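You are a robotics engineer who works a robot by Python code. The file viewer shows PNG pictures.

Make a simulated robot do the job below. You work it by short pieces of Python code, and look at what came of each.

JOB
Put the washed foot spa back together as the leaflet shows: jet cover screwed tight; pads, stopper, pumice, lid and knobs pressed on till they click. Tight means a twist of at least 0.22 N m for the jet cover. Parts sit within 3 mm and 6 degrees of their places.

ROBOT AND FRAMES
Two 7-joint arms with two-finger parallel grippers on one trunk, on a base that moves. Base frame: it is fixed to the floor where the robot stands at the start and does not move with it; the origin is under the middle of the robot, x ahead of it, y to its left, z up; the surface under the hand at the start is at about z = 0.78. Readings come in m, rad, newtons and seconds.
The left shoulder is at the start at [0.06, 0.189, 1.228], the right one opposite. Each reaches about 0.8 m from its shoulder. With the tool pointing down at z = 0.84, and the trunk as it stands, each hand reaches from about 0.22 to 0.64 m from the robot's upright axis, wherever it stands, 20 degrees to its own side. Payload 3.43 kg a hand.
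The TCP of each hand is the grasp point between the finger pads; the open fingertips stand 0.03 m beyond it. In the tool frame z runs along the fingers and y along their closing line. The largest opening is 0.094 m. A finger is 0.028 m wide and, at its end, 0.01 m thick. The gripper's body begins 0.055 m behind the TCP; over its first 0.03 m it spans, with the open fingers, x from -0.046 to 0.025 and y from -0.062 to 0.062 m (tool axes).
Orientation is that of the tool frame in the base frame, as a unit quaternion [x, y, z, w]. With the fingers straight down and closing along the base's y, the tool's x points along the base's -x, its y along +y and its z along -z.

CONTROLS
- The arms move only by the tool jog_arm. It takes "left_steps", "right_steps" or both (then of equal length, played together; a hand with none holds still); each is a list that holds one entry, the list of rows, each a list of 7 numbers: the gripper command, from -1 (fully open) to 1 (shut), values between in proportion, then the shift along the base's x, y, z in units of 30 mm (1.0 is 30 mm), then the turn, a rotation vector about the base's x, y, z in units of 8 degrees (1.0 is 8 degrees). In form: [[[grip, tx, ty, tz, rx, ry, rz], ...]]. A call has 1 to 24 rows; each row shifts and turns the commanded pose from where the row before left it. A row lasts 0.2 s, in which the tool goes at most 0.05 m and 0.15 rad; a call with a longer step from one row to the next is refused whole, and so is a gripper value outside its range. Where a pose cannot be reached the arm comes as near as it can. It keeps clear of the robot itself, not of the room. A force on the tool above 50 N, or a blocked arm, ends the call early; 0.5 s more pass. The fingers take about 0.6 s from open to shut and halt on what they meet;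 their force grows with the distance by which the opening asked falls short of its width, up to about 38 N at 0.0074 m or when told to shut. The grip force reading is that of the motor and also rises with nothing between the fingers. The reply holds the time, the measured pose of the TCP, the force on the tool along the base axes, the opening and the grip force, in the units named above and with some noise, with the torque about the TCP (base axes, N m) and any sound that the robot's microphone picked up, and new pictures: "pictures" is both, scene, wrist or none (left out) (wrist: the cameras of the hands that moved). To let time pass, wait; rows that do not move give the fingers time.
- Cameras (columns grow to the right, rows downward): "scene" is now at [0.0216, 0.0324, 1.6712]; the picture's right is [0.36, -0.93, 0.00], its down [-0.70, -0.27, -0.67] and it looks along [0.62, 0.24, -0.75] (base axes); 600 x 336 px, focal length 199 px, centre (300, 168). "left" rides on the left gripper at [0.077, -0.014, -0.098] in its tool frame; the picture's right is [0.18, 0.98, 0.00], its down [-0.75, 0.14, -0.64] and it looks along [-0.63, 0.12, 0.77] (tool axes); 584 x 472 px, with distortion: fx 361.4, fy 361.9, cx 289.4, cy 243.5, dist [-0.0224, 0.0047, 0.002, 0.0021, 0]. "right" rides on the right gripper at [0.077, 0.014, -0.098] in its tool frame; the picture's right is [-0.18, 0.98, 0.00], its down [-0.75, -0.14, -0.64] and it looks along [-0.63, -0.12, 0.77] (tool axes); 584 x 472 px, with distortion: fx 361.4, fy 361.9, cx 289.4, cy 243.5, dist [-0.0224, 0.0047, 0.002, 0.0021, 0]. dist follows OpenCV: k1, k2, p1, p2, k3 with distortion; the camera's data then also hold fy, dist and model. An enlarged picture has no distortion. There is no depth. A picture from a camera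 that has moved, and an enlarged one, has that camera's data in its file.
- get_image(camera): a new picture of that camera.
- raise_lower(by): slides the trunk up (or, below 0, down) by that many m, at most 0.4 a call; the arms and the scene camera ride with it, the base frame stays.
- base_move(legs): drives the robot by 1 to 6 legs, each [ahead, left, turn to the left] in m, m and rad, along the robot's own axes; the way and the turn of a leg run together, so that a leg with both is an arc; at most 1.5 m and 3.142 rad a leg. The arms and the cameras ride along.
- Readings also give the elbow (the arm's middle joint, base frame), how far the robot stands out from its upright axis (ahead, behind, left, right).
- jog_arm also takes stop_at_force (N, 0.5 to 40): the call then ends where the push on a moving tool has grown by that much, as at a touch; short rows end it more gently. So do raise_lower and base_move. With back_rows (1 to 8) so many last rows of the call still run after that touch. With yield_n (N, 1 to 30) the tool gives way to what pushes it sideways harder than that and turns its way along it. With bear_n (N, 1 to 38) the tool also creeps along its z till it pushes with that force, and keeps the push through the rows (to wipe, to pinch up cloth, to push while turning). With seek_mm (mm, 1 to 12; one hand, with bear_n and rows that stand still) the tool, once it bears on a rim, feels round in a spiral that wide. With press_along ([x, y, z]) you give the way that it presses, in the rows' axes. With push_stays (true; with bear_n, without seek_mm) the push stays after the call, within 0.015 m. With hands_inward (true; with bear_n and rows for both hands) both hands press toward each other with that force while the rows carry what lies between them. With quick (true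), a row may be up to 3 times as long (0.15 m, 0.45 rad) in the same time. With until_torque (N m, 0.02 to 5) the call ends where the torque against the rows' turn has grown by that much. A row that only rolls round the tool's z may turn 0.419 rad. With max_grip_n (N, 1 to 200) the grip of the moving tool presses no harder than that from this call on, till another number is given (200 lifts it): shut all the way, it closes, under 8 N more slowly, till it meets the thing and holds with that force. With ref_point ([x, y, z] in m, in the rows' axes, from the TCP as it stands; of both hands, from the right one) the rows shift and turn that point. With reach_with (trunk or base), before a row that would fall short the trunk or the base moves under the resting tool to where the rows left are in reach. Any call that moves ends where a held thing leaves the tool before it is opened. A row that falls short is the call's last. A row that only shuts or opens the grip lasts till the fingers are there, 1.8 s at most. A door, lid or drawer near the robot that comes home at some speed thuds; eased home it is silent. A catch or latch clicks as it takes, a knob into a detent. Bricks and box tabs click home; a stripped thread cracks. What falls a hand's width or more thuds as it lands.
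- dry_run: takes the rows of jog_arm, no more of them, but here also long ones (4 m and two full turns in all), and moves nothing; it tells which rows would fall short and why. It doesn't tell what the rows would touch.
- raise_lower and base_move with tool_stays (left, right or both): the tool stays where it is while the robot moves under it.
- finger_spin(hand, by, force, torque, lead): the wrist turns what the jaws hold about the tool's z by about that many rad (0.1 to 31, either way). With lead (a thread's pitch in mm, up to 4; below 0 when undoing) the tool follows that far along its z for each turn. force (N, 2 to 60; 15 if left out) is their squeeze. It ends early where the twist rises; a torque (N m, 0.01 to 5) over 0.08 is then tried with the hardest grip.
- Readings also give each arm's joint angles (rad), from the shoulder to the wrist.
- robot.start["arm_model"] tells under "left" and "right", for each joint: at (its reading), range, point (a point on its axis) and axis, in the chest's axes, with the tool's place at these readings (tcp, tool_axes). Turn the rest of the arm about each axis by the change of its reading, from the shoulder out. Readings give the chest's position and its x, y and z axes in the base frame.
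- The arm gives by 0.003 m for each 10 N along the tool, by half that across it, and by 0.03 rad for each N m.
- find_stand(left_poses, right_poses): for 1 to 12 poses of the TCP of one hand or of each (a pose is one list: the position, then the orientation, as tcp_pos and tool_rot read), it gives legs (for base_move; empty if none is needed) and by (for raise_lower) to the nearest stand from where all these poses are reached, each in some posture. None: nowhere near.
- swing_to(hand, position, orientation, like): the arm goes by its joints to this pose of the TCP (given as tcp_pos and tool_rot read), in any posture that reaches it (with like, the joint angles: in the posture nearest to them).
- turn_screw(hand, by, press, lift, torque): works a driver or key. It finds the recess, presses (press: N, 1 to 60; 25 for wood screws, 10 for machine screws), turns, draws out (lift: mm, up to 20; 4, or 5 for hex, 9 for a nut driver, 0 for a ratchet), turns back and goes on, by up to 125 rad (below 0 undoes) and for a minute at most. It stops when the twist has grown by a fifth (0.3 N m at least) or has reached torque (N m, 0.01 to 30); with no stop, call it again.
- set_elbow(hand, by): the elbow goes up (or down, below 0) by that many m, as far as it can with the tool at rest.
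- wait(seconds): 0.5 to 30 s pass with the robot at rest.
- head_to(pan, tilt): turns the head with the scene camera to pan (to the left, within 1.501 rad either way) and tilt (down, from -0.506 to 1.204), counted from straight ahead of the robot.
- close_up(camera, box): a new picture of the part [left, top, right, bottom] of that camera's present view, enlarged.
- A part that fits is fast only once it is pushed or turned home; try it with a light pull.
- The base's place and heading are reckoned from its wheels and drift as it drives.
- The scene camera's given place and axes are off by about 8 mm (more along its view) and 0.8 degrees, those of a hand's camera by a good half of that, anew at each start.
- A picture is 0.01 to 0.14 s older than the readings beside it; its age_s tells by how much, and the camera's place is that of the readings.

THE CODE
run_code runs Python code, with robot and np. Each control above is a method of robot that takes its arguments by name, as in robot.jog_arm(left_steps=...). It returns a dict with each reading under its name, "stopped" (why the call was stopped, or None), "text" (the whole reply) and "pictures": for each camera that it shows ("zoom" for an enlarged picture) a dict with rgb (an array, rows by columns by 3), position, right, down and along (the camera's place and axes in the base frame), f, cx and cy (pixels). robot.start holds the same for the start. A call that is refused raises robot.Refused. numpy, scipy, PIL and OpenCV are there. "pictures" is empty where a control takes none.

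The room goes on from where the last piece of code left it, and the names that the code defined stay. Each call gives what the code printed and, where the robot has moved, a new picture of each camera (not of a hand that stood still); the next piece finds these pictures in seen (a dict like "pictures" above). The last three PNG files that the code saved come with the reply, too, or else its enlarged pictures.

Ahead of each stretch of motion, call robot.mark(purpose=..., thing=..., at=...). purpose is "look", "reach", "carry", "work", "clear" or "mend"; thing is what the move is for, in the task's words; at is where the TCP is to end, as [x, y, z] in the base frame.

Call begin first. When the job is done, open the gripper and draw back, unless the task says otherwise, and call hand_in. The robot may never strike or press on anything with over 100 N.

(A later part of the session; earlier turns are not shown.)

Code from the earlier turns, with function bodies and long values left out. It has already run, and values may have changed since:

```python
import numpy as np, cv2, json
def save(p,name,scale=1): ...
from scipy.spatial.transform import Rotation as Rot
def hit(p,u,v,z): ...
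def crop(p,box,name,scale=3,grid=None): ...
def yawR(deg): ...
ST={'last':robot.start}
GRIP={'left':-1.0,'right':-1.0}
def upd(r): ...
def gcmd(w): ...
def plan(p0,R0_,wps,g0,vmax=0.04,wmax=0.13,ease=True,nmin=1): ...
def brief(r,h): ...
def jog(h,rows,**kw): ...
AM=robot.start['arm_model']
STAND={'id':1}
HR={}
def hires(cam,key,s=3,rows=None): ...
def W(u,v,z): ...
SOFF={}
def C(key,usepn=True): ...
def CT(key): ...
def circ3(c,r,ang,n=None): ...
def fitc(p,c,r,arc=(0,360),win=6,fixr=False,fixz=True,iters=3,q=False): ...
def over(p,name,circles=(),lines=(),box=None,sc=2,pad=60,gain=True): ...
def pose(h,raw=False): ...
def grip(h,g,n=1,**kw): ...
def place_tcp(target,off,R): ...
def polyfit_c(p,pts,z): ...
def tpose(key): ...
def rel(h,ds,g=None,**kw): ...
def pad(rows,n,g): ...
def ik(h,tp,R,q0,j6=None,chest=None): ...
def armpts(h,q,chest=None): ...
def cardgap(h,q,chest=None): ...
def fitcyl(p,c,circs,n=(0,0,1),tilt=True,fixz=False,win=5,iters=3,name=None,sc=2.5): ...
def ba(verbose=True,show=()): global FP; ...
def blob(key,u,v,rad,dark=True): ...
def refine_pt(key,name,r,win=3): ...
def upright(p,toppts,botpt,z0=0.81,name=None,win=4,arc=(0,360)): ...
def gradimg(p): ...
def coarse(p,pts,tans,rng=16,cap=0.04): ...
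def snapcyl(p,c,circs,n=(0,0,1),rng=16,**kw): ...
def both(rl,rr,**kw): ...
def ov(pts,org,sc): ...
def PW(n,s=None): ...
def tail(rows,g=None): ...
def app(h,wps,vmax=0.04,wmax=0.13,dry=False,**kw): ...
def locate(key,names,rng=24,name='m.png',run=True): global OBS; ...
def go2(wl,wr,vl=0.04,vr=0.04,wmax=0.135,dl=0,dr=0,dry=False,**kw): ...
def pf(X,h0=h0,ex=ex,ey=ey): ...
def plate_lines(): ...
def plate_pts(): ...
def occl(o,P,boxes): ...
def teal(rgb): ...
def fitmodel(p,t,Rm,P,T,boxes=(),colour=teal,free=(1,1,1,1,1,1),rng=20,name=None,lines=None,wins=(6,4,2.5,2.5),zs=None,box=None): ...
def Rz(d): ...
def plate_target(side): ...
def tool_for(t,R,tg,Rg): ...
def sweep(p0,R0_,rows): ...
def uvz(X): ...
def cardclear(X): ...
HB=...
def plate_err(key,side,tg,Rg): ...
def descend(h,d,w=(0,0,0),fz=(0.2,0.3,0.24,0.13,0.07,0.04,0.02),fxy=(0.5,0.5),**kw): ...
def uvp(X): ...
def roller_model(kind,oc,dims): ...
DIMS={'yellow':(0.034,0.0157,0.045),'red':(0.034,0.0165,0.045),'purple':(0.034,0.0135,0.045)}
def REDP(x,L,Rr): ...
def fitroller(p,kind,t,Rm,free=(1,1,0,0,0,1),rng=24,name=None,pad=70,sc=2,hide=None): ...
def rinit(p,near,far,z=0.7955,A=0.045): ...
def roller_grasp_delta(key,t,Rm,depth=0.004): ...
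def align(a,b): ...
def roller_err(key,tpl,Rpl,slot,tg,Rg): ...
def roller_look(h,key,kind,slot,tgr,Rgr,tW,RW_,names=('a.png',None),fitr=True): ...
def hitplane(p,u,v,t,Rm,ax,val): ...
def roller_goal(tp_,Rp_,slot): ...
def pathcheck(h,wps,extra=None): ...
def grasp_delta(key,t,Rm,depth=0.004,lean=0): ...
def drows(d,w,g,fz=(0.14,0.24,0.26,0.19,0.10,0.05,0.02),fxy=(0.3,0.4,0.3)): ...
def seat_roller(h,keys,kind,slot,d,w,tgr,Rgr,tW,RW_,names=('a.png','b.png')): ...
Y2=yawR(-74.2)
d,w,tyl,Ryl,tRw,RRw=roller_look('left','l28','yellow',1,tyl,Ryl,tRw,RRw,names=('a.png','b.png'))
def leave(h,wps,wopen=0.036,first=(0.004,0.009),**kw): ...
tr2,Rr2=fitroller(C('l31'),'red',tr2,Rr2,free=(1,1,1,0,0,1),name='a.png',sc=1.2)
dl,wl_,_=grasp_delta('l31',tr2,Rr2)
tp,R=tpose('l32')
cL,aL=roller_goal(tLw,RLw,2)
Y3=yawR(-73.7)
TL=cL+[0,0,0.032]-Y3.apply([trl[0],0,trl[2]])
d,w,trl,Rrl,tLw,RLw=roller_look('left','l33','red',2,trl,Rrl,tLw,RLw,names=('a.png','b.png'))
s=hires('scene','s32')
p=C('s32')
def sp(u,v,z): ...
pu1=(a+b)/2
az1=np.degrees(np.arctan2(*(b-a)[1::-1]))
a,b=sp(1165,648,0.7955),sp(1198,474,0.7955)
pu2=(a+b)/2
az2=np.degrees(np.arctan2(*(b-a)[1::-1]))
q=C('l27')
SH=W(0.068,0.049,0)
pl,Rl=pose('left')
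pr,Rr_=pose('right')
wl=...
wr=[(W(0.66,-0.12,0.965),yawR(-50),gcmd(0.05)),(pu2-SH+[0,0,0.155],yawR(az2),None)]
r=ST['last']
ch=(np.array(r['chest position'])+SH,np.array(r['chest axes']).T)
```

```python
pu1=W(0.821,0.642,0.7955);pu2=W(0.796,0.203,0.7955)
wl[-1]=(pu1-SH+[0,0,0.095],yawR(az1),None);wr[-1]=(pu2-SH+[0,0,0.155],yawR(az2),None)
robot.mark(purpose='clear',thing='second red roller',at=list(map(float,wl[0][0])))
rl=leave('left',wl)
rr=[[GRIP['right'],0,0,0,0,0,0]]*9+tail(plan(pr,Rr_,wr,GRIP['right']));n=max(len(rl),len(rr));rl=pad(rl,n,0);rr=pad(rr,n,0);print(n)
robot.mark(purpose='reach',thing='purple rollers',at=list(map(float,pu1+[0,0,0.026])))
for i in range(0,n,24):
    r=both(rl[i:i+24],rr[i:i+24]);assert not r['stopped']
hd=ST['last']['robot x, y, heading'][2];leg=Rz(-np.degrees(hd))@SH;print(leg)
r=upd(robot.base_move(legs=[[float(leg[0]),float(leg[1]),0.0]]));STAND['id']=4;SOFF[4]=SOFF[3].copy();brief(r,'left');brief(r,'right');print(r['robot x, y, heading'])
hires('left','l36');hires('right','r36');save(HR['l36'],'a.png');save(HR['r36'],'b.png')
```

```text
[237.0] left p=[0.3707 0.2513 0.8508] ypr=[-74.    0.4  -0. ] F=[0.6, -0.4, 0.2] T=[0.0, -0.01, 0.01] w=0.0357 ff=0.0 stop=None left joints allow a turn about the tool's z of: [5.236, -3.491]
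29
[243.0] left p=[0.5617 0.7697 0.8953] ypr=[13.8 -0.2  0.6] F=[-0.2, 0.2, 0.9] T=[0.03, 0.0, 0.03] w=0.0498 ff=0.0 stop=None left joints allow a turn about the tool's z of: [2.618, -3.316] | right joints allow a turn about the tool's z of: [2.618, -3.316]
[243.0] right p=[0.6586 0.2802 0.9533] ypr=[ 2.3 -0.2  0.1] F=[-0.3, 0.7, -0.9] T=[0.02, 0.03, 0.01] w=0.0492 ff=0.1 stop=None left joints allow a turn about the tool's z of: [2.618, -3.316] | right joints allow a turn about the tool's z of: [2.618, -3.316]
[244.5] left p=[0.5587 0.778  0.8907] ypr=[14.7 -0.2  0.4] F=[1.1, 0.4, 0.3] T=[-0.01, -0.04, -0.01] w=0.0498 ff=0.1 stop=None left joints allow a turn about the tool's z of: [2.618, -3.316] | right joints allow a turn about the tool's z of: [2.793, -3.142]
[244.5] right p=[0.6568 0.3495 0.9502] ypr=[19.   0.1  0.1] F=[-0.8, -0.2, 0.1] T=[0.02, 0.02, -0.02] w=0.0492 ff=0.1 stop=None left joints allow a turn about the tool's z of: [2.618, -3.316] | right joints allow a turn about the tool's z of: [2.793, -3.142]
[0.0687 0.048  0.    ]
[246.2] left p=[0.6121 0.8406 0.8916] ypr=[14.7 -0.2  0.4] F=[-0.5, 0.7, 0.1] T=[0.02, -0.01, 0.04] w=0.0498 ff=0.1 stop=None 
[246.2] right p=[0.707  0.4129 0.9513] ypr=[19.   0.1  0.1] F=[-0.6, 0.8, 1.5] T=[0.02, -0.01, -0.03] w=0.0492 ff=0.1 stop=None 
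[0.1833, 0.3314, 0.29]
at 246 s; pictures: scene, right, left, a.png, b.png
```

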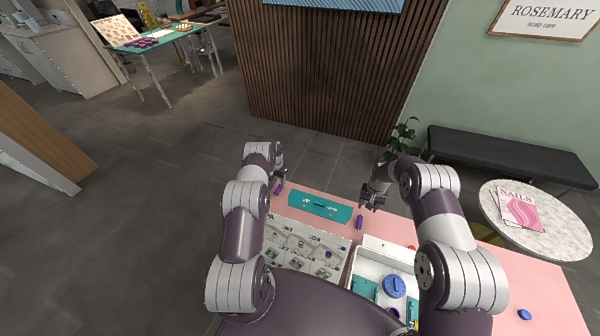

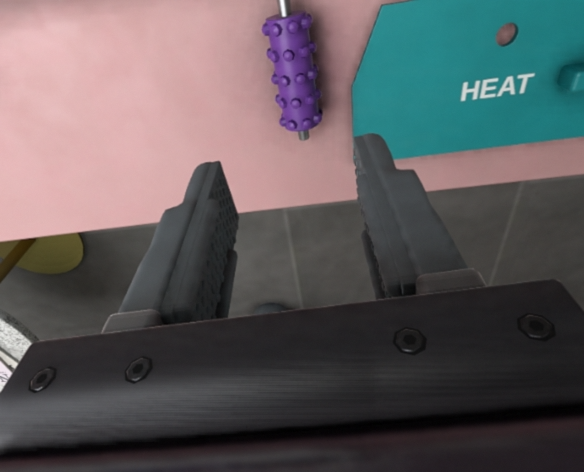

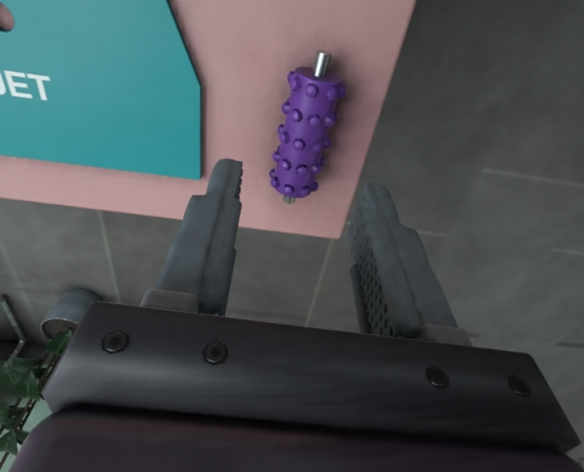

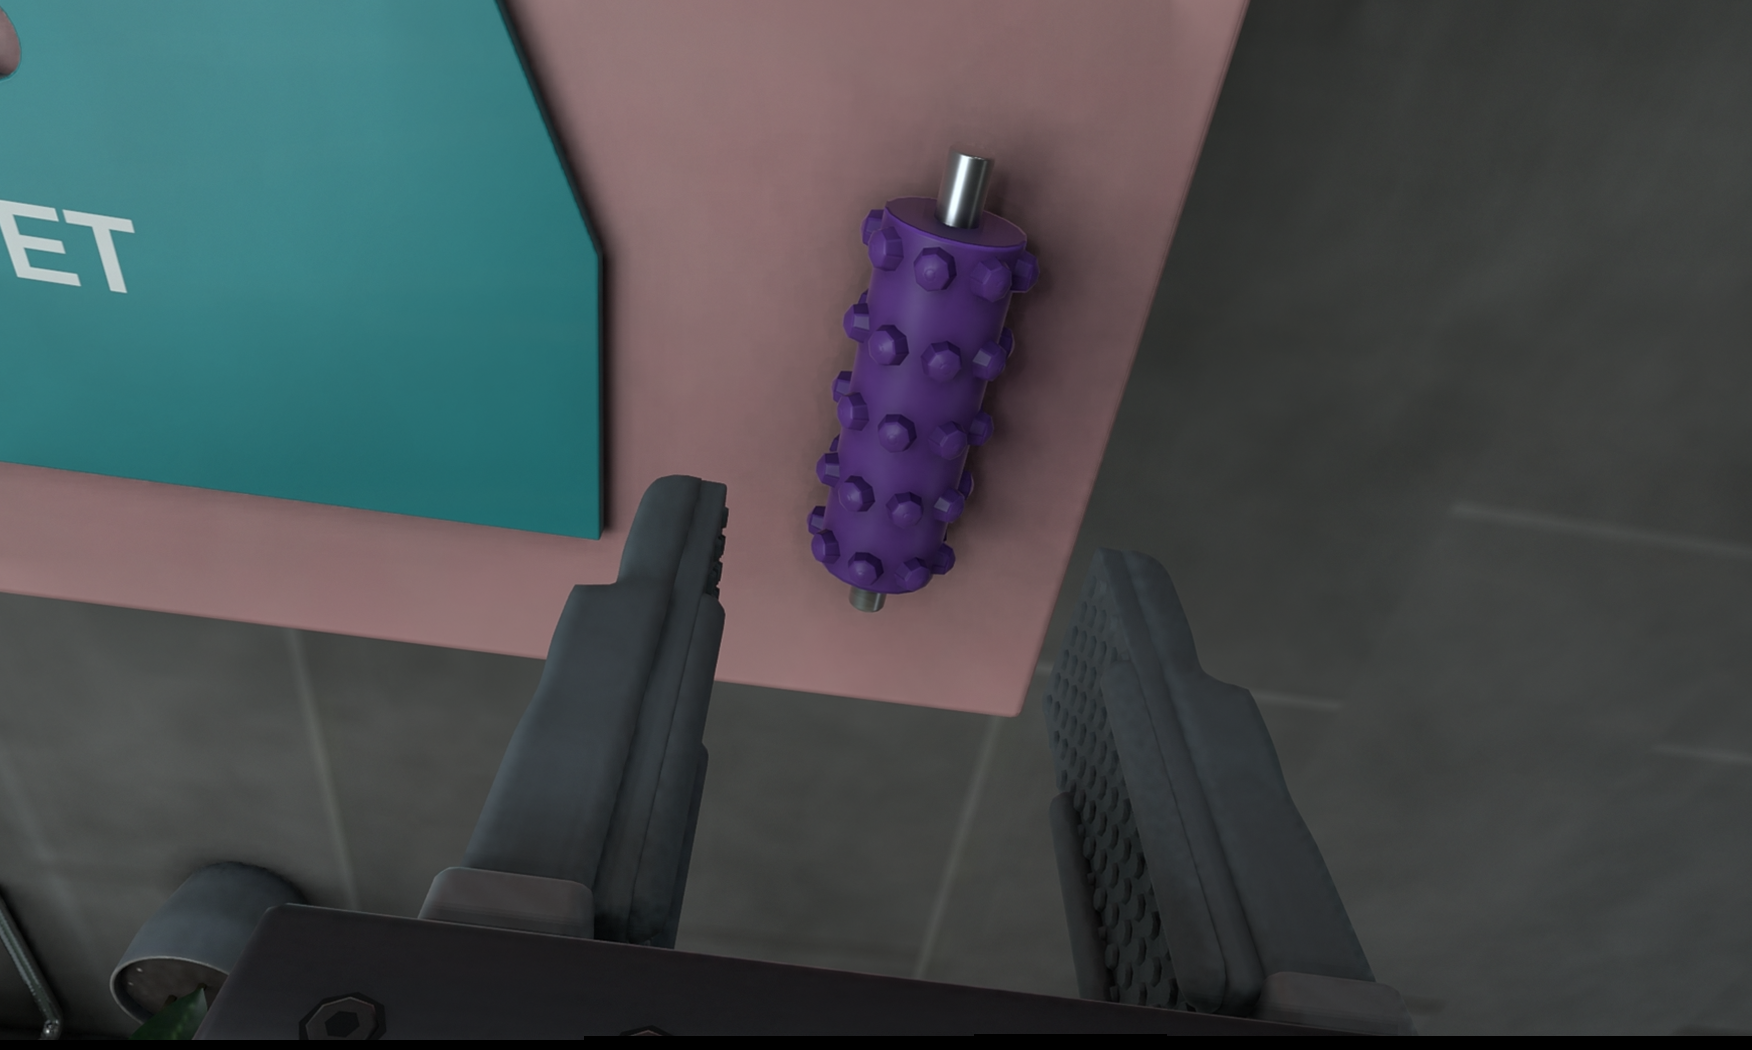

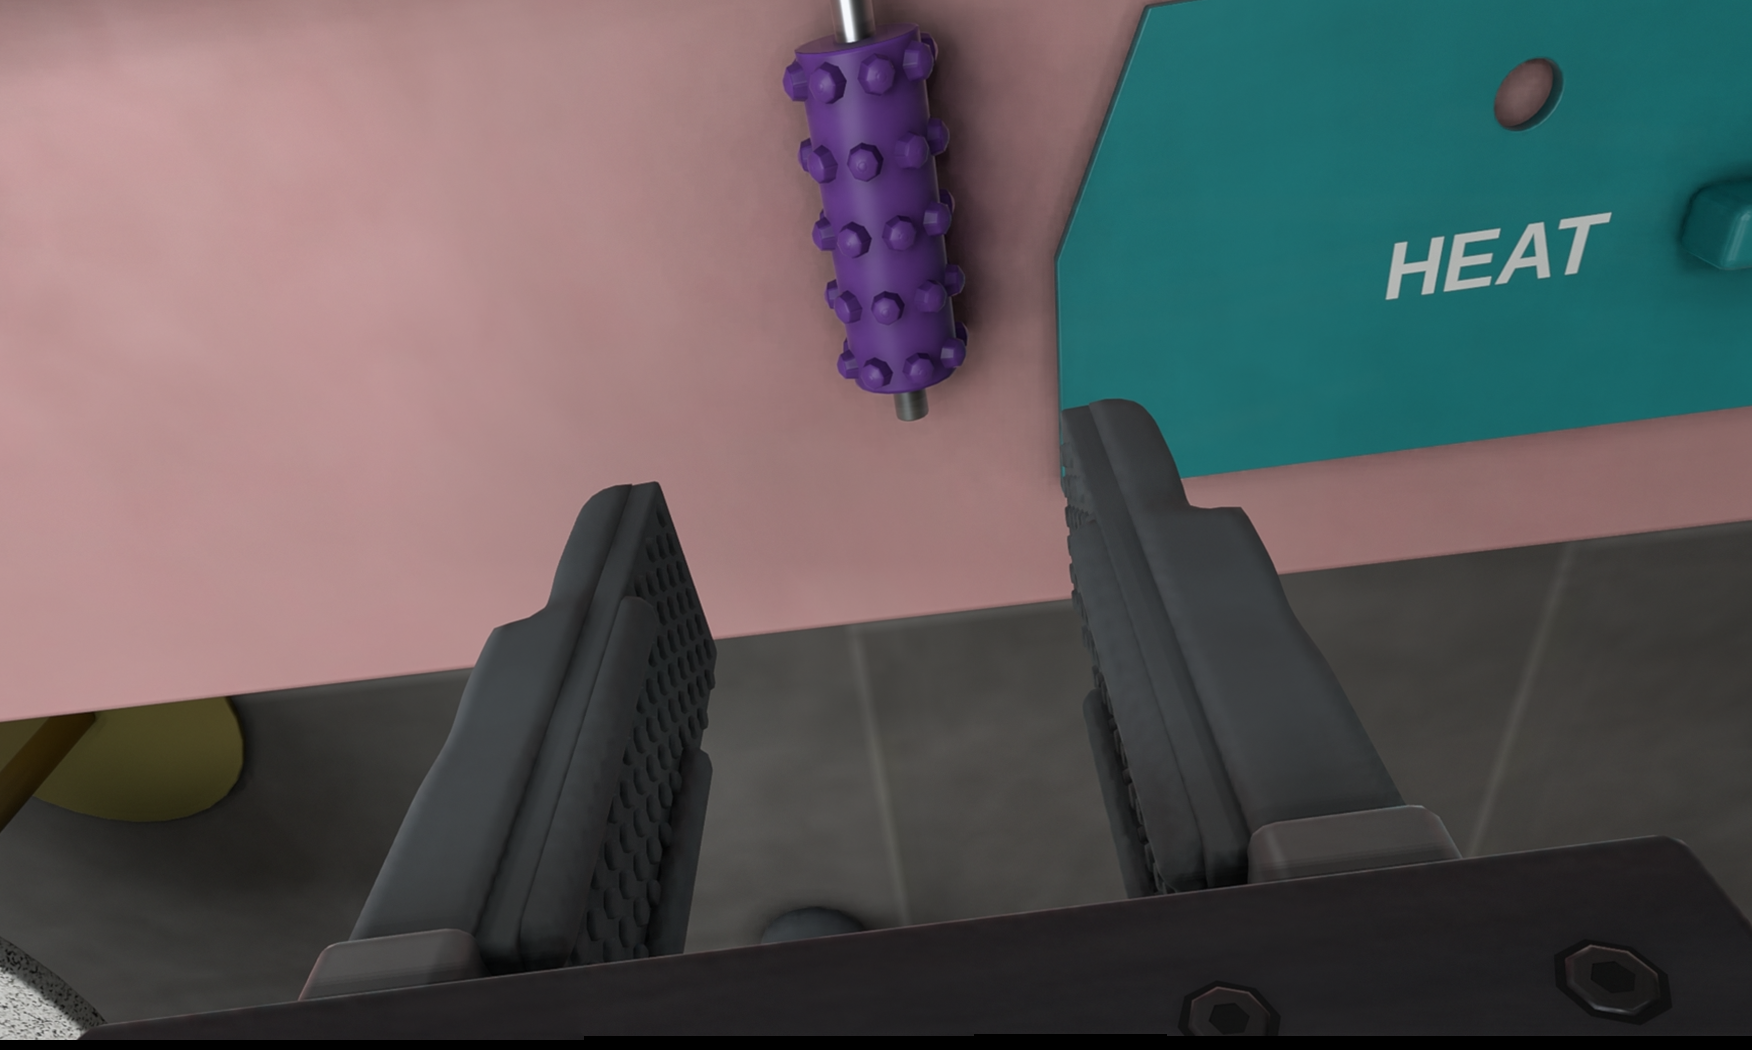

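```python
_rm=roller_model
def roller_model(kind,oc,dims):
    P,T=_rm(kind,oc,dims)
    if kind=='purple':
        L,Rr,A=dims;ph=np.arctan2(oc[2],oc[1]);D=np.hypot(oc[1],oc[2])
        # drop silhouette points at the rows of nubs, add the far axle end where it shows
        rows=np.array([-2,-1,0,1,2])*0.0145;k=~((np.abs(T[:,0])>0.9)&(np.abs(P[:,0])<L)&(np.abs(P[:,0,None]-rows).min(1)<0.0035));P,T=P[k],T[k]
        if (A-L)*D/(oc[0]+A)>(Rr-0.004)+0.001:
            an=ph+np.radians(np.arange(-70,71,10));P=np.vstack([P,np.c_[-A+0*an,0.004*np.cos(an),0.004*np.sin(an)]]);T=np.vstack([T,np.c_[0*an,-np.sin(an),np.cos(an)]])
    return P,T
p=C('l36')
for R_ in (0.012,0.0125,0.013):
    DIMS['purple']=(0.034,R_,0.045);t,Rm=rinit(p,(973,153),(866,604));t,Rm=fitroller(p,'purple',t,Rm,free=(1,1,1,0,0,1),rng=8)
DIMS['purple']=(0.034,0.0125,0.045);t,Rm=rinit(p,(973,153),(866,604));tu1,Ru1=fitroller(p,'purple',t,Rm,free=(1,1,1,0,0,1),rng=8,name='a.png')
p=C('r36');a=hit(p,911,414,0.7955);b=hit(p,851,20,0.7955);dd=(b-a)/np.linalg.norm(b-a)
tu2,Ru2=fitroller(p,'purple',a+0.045*dd,Rz(np.degrees(np.arctan2(dd[1],dd[0]))),free=(1,1,1,0,0,1),rng=8,name='b.png');print(uvp(tu1),uvp(tu2))
```

```text
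len 0.0898309898382773
model t [0.6089 0.8452 0.7958] ypr [-166.01    0.      0.  ] n 153 of 157 inl 0.66
model t [0.6089 0.8453 0.7957] ypr [-165.97    0.      0.  ] n 150 of 157 inl 0.73
len 0.0898309898382773
model t [0.609  0.8454 0.7947] ypr [-166.27    0.      0.  ] n 154 of 157 inl 0.77
model t [0.609  0.8454 0.7947] ypr [-166.24    0.      0.  ] n 154 of 157 inl 0.79
len 0.0898309898382773
model t [0.6092 0.8453 0.794 ] ypr [-166.41    0.      0.  ] n 150 of 157 inl 0.61
model t [0.6092 0.8453 0.794 ] ypr [-166.39    0.      0.  ] n 146 of 157 inl 0.69
len 0.0898309898382773
model t [0.609  0.8454 0.7947] ypr [-166.27    0.      0.  ] n 154 of 157 inl 0.77
model t [0.609  0.8454 0.7947] ypr [-166.24    0.      0.  ] n 154 of 157 inl 0.79
model t [0.7022 0.4159 0.7943] ypr [-161.91    0.      0.  ] n 124 of 124 inl 0.90
model t [0.7022 0.4159 0.7943] ypr [-161.91    0.      0.  ] n 124 of 124 inl 0.90
[0.8196 0.6434 0.7947] [0.79   0.2049 0.7943]
at 246 s; pictures: a.png, b.png
```

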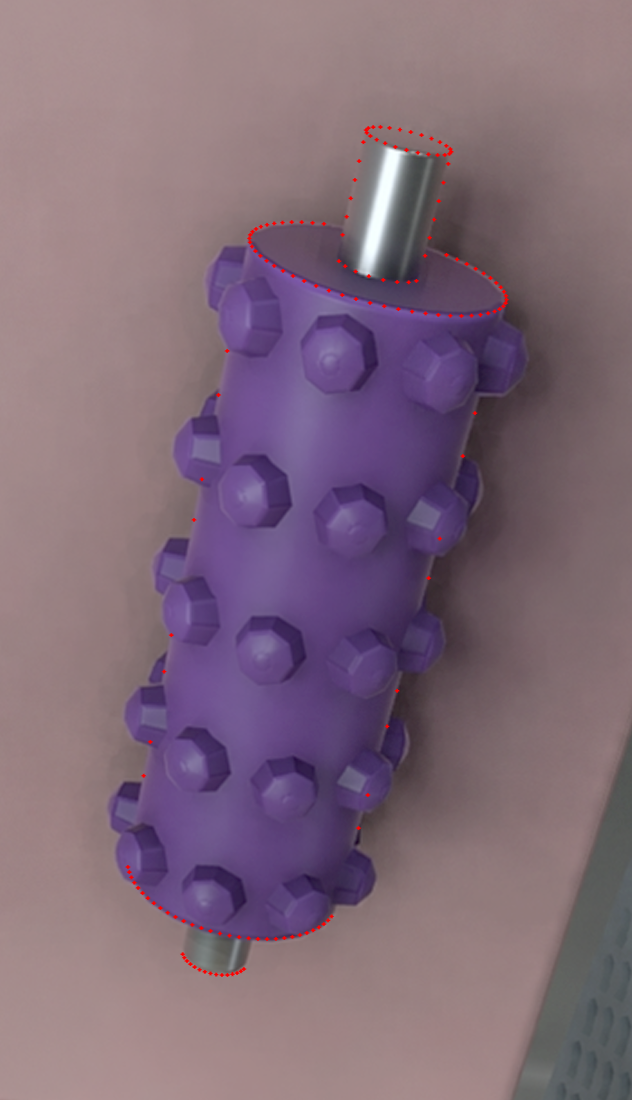

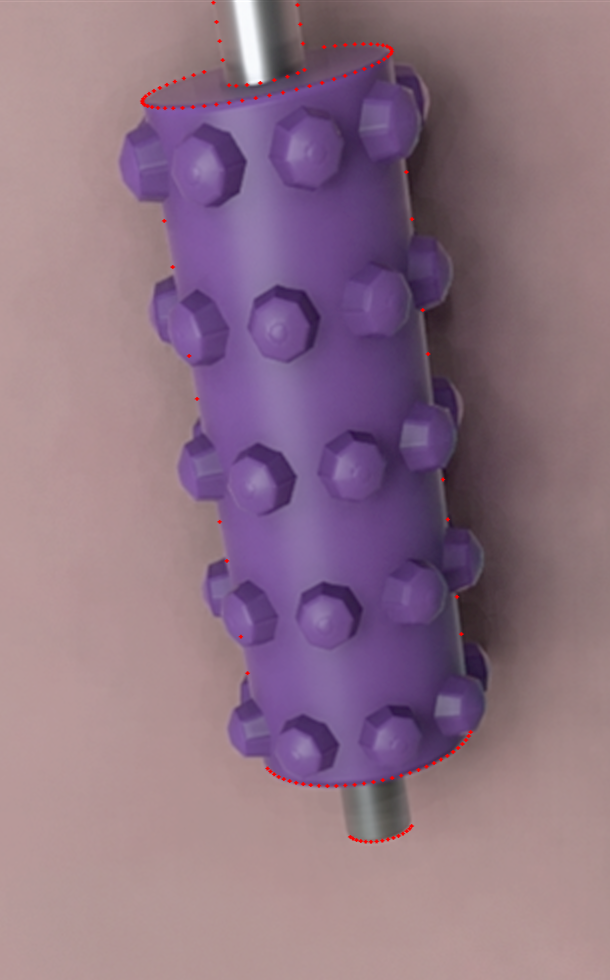

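```python
dl,wl_,_=grasp_delta('l36',tu1,Ru1);dr,wr_,_=grasp_delta('r36',tu2,Ru2);print(dl,wl_,dr,wr_)
fz=(0.14,0.24,0.26,0.19,0.10,0.045,0.018,0.007)
rl=drows(dl,wl_,gcmd(0.046),fz);rr=drows(dr,wr_,gcmd(0.046),fz)
t=robot.dry_run(left_steps=[rl],right_steps=[rr])['text'];assert 'every row' in t,t
r=both(rl,rr)
hires('left','l37');hires('right','r37')
tp,R=tpose('l37');tul,Rul=fitroller(CT('l37'),'purple',R.T@(tu1-tp),R.T@Ru1,free=(1,1,1,0,1,1),name='a.png',sc=1.2,rng=16)
tp,R=tpose('r37');tur,Rur=fitroller(CT('r37'),'purple',R.T@(tu2-tp),R.T@Ru2,free=(1,1,1,0,1,1),name='b.png',sc=1.2,rng=16)
```

```text
[-0.0019  0.0043 -0.0702] [-0.4434  0.1129 -0.946 ] [-0.0068  0.0022 -0.1298] [-0.1511 -0.0974 -0.8572]
[248.3] left p=[0.6097 0.8473 0.8194] ypr=[13.9 -0.   0.3] F=[-0.2, -0.1, 0.1] T=[0.0, -0.02, 0.0] w=0.0457 ff=0.1 stop=None left joints allow a turn about the tool's z of: [2.618, -3.316] | right joints allow a turn about the tool's z of: [2.618, -3.142]
[248.3] right p=[0.7027 0.4164 0.8197] ypr=[17.9 -0.   0.1] F=[1.0, 0.6, 0.0] T=[0.01, -0.04, 0.01] w=0.046 ff=0.0 stop=None left joints allow a turn about the tool's z of: [2.618, -3.316] | right joints allow a turn about the tool's z of: [2.618, -3.142]
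model t [-0.0009 -0.0004  0.0253] ypr [  -0.05   -0.43 -179.75] n 151 of 157 inl 0.71
model t [-0.0009 -0.0004  0.0253] ypr [  -0.04   -0.42 -179.75] n 151 of 157 inl 0.72
model t [-0.0001 -0.0009  0.0265] ypr [  -0.24   -0.45 -179.94] n 147 of 157 inl 0.68
model t [-0.0001 -0.0009  0.0264] ypr [  -0.25   -0.42 -179.94] n 146 of 157 inl 0.73
at 248 s; pictures: scene, right, left, a.png, b.png
```

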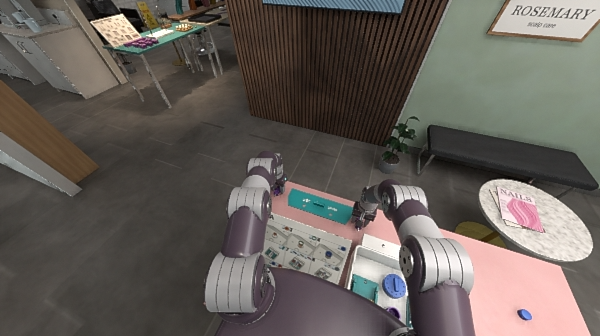

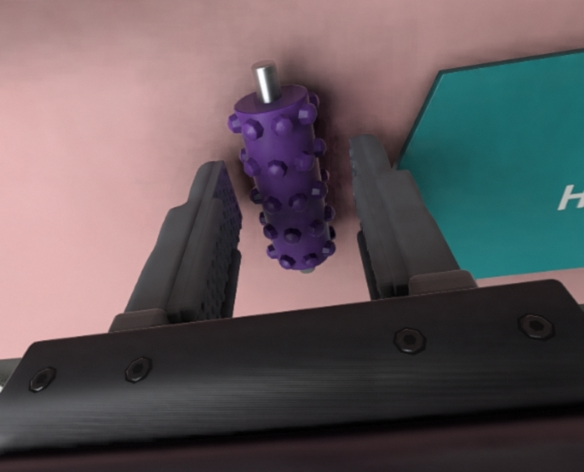

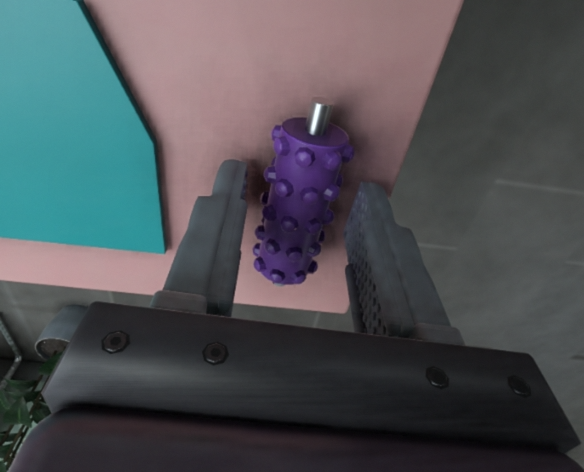

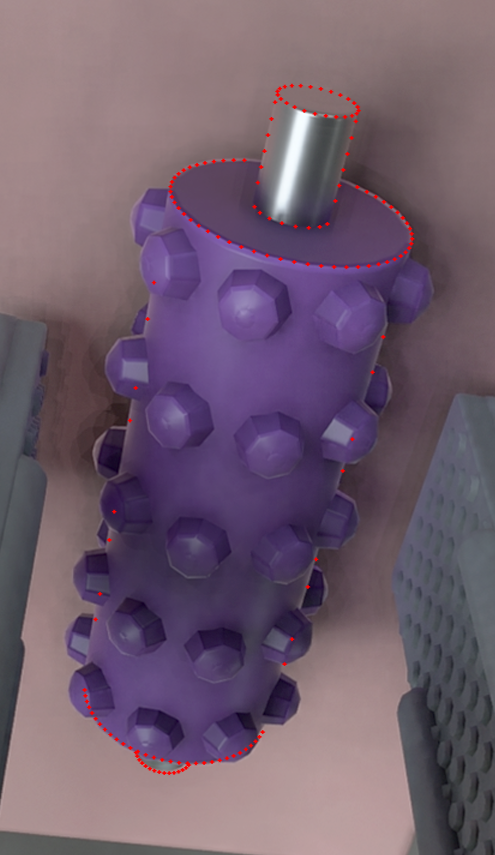

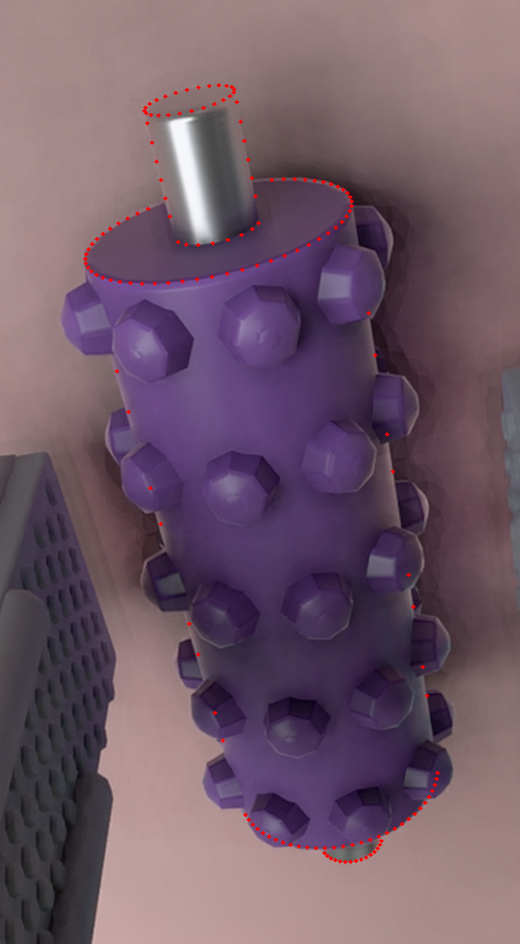

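```python
cR,aR=roller_goal(tRw,RRw,0);TR=cR+[0,0,0.0262+0.032];print(uvp(TR))
robot.mark(purpose='carry',thing='purple rollers',at=list(map(float,TR)))
r=both([[1.0,0,0,0,0,0,0]],[[1.0,0,0,0,0,0,0]],max_grip_n=20)
pl,Rl=pose('left');pr,Rr_=pose('right')
wl=[(pl+[0,0,0.055],Rl,None),(W(0.795,0.55,0.92),yawR(30),None),(W(0.745,0.30,0.96),yawR(85),None)]
wr=[(pr+[0,0,0.09],Rr_,None),(W(0.765,0.165,0.958),yawR(5),None),(W(0.66,0.04,0.962),yawR(-35),None),(W(0.535,-0.052,0.945),yawR(-70),None),(TR+[0,0,0.035],Y2,None),(TR,Y2,None)]
cc=(min(cardclear(p_+R_.apply(HB)) for p_,R_ in sweep(pl,Rl,plan(pl,Rl,wl,0))),min(cardclear(p_+R_.apply(HB)) for p_,R_ in sweep(pr,Rr_,plan(pr,Rr_,wr,0))));print(cc);assert min(cc)>0.035
r=go2(wl,wr,vl=0.03,wmax=0.12)
d,w,tur,Rur,tRw,RRw=roller_look('right','r38','purple',0,tur,Rur,tRw,RRw,names=('a.png','b.png'))
hires('left','l38');save(HR['l38'],'c.png')
```

```text
[ 0.5156 -0.0625  0.884 ]
[249.7] left p=[0.6099 0.8473 0.8194] ypr=[13.9  0.1  0. ] F=[0.1, -1.2, 1.6] T=[-0.01, -0.04, -0.02] w=0.03 ff=17.5 stop=None left joints allow a turn about the tool's z of: [2.618, -3.316] | right joints allow a turn about the tool's z of: [2.618, -3.142]
[249.7] right p=[0.7031 0.4162 0.8198] ypr=[17.9  0.1 -0.2] F=[-0.7, 0.8, 0.0] T=[-0.01, 0.01, -0.02] w=0.0301 ff=18.6 stop=None left joints allow a turn about the tool's z of: [2.618, -3.316] | right joints allow a turn about the tool's z of: [2.618, -3.142]
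(np.float64(0.08350711321816064), np.float64(0.0727728733073503))
[254.8] left p=[0.6327 0.4949 0.9595] ypr=[84.9 -0.2  0.1] F=[-0.5, 0.8, -0.1] T=[-0.03, -0.02, 0.02] w=0.03 ff=18.2 stop=None left joints allow a turn about the tool's z of: [4.538, -1.396] | right joints allow a turn about the tool's z of: [4.887, -3.84]
[254.8] right p=[0.5109 0.0827 0.8836] ypr=[-73.9  -0.1  -0.2] F=[-0.2, -0.6, 0.0] T=[0.01, 0.01, -0.03] w=0.0301 ff=18.8 stop=None left joints allow a turn about the tool's z of: [4.538, -1.396] | right joints allow a turn about the tool's z of: [4.887, -3.84]
model t [0.001  0.0279 0.0779] ypr [  90.31   -0.13 -179.81] n 136 of 202 inl 0.86
model t [-0.0002 -0.0001  0.0262] ypr [  -0.05   -0.58 -179.94] n 151 of 157 inl 0.63
model t [-0.0003 -0.0001  0.0262] ypr [  -0.05   -0.69 -179.94] n 150 of 157 inl 0.71
plate world [0.5392 0.0902 0.8062] [15.75  0.23 -0.  ]
shift [ 0.0004  0.001  -0.0316] (uv [ 0.0007  0.0009 -0.0316] ) turn [ 0.85  0.24 -0.36]
at 255 s; pictures: scene, right, left, a.png, b.png, c.png
```

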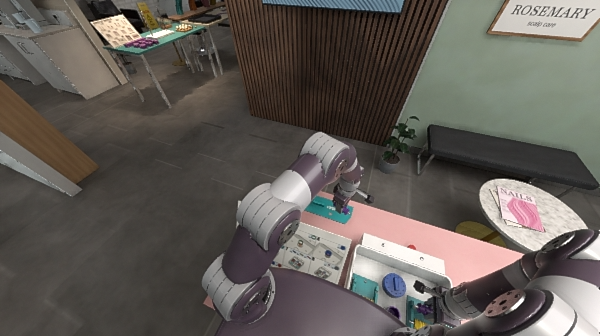

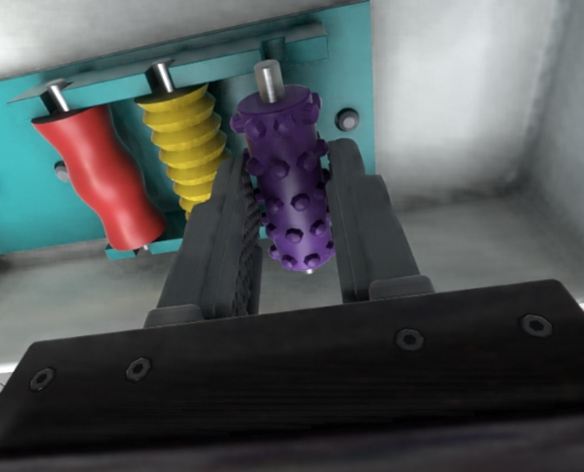

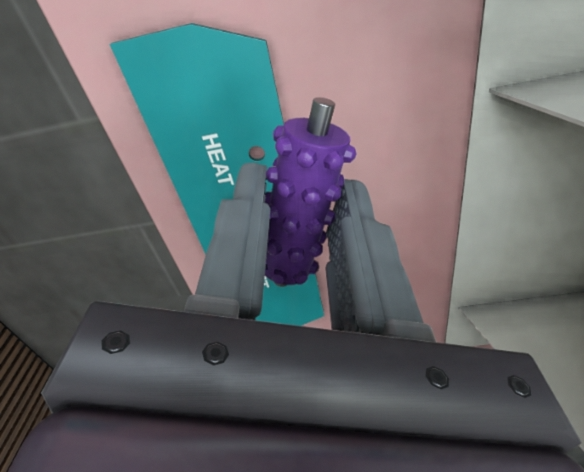

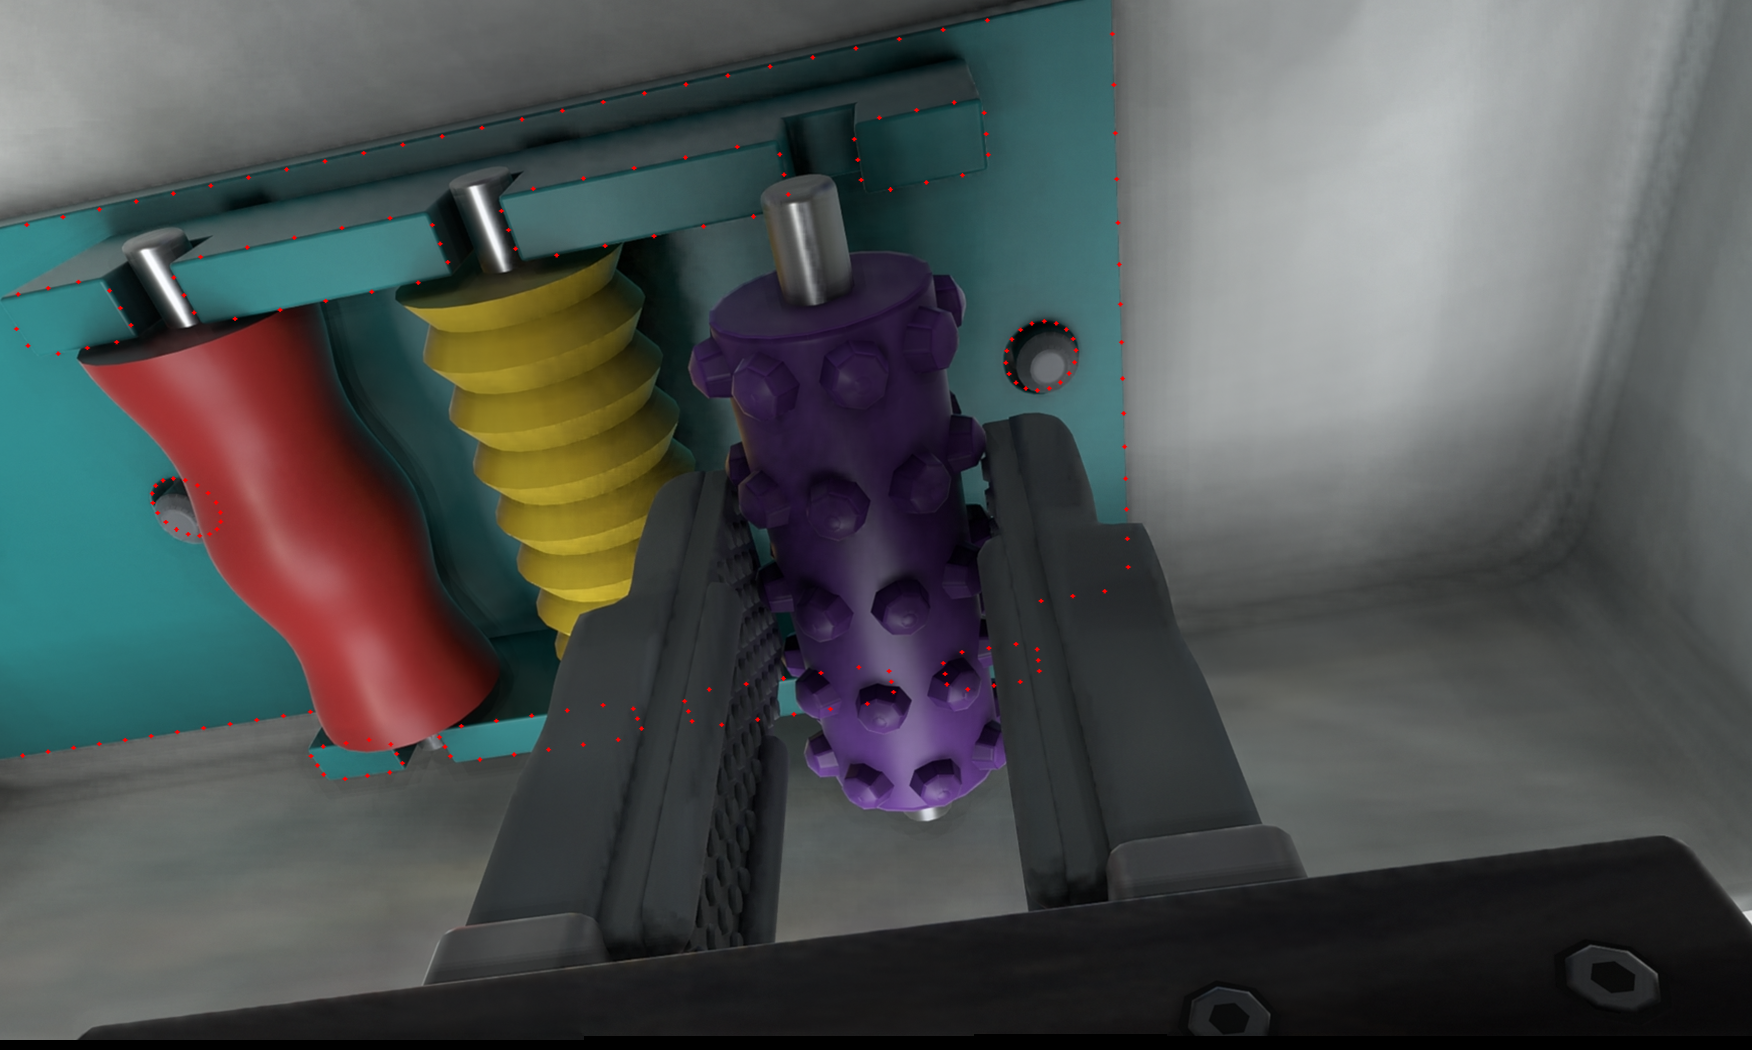

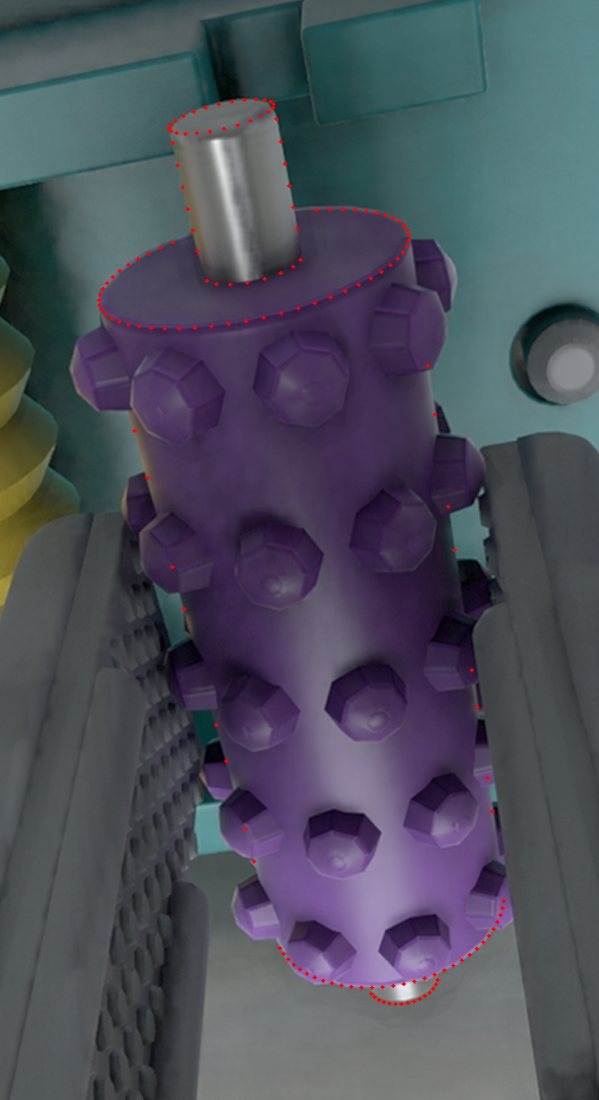

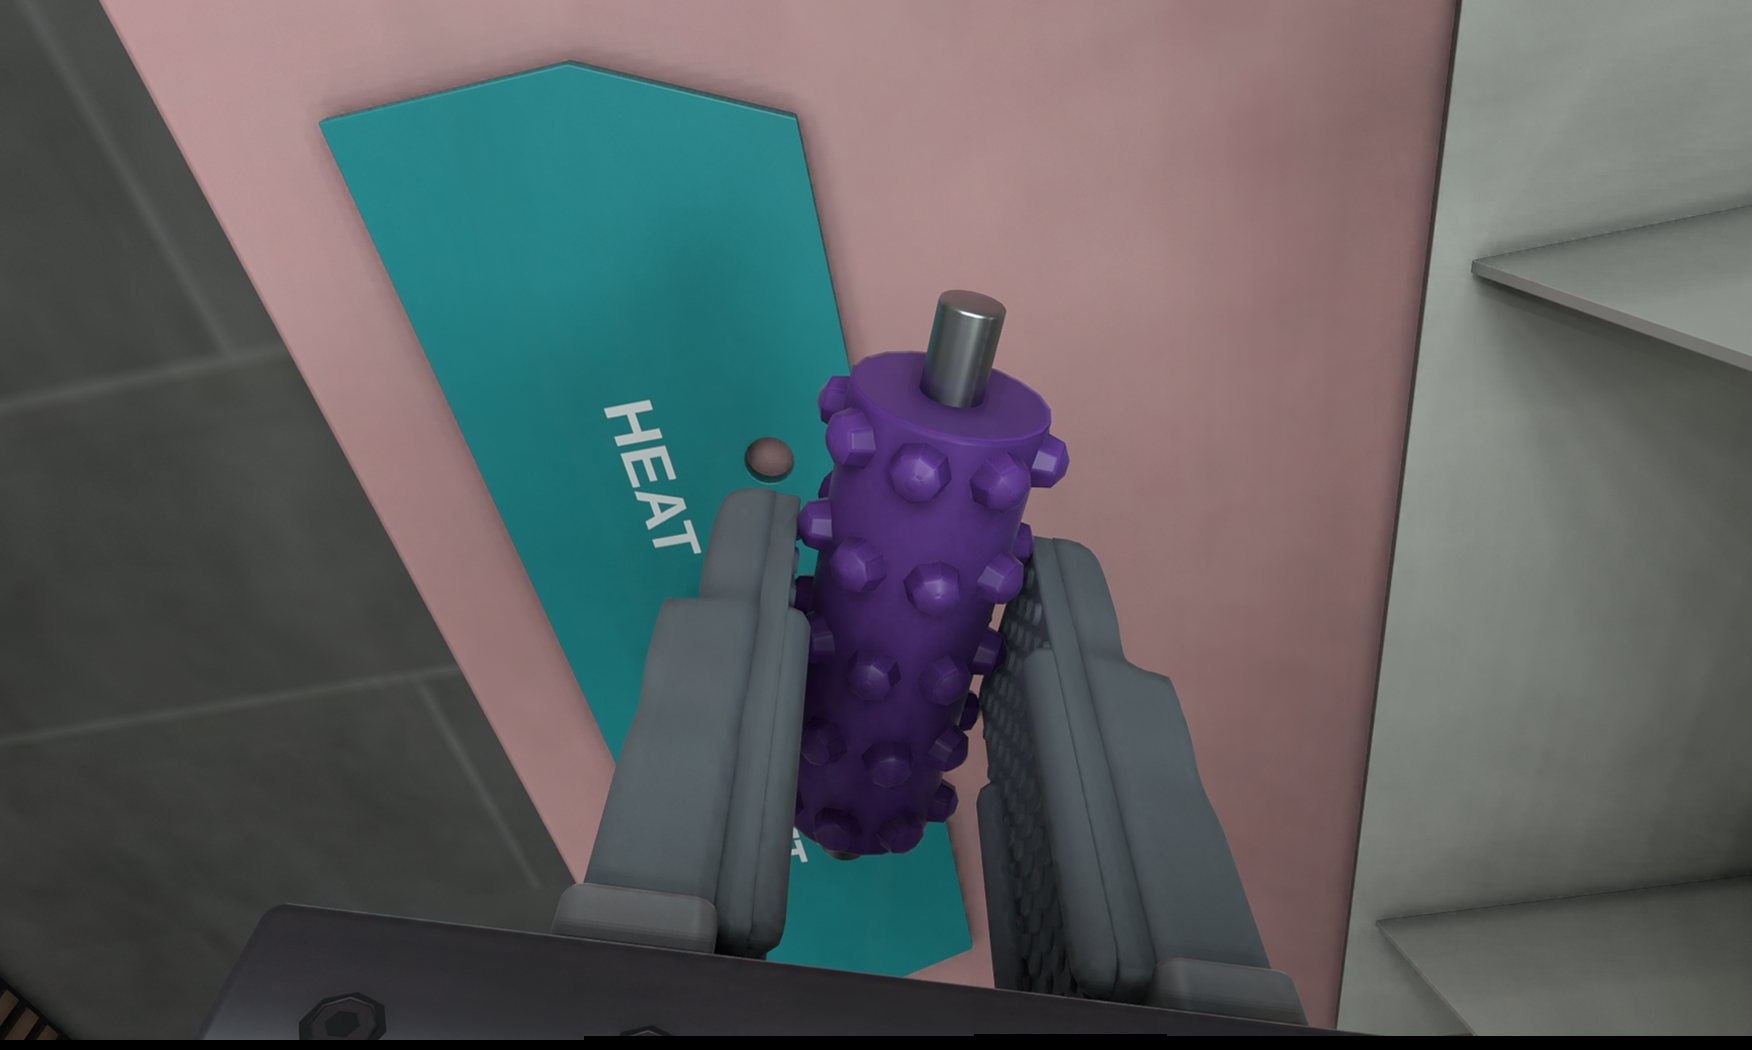

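```python
Rur=Rot.from_euler('ZYX',[-0.05,-0.3,180],degrees=True).as_matrix()
res=seat_roller('right',('r39','r40'),'purple',0,d*np.array([0.8,0.8,1]),w*np.array([0.4,0.4,1]),tur,Rur,tRw,RRw,names=(None,'a.png'))
```

```text
[256.3] right p=[0.5102 0.0827 0.8665] ypr=[-74.4   0.3   0.2] F=[-1.0, 1.0, -0.4] T=[-0.01, 0.0, 0.02] w=0.0301 ff=18.2 stop=None right joints allow a turn about the tool's z of: [4.887, -6.283]
model t [-0.0002  0.028   0.061 ] ypr [ 89.77  -0.48 179.89] n 113 of 194 inl 0.92
plate world [0.5399 0.091  0.8057] [15.74  0.25  0.01]
shift [ 0.001   0.0003 -0.0145] (uv [ 0.0011 -0.     -0.0145] ) turn [0.18 0.05 0.18]
[257.8] right p=[0.512  0.0828 0.8518] ypr=[-74.4   0.3   0.2] F=[0.0, -0.5, -0.6] T=[0.01, -0.05, -0.02] w=0.0301 ff=18.5 stop=None right joints allow a turn about the tool's z of: [1.92, -6.283]
model t [-0.0001  0.027   0.047 ] ypr [ 89.78  -0.38 179.8 ] n 113 of 187 inl 0.94
plate world [0.5401 0.091  0.806 ] [15.77  0.15 -0.11]
shift [-0.0001  0.0001 -0.0006] (uv [-0.0001  0.0001 -0.0006] ) turn [0.1  0.03 0.18]
at 258 s; pictures: scene, right, a.png
```

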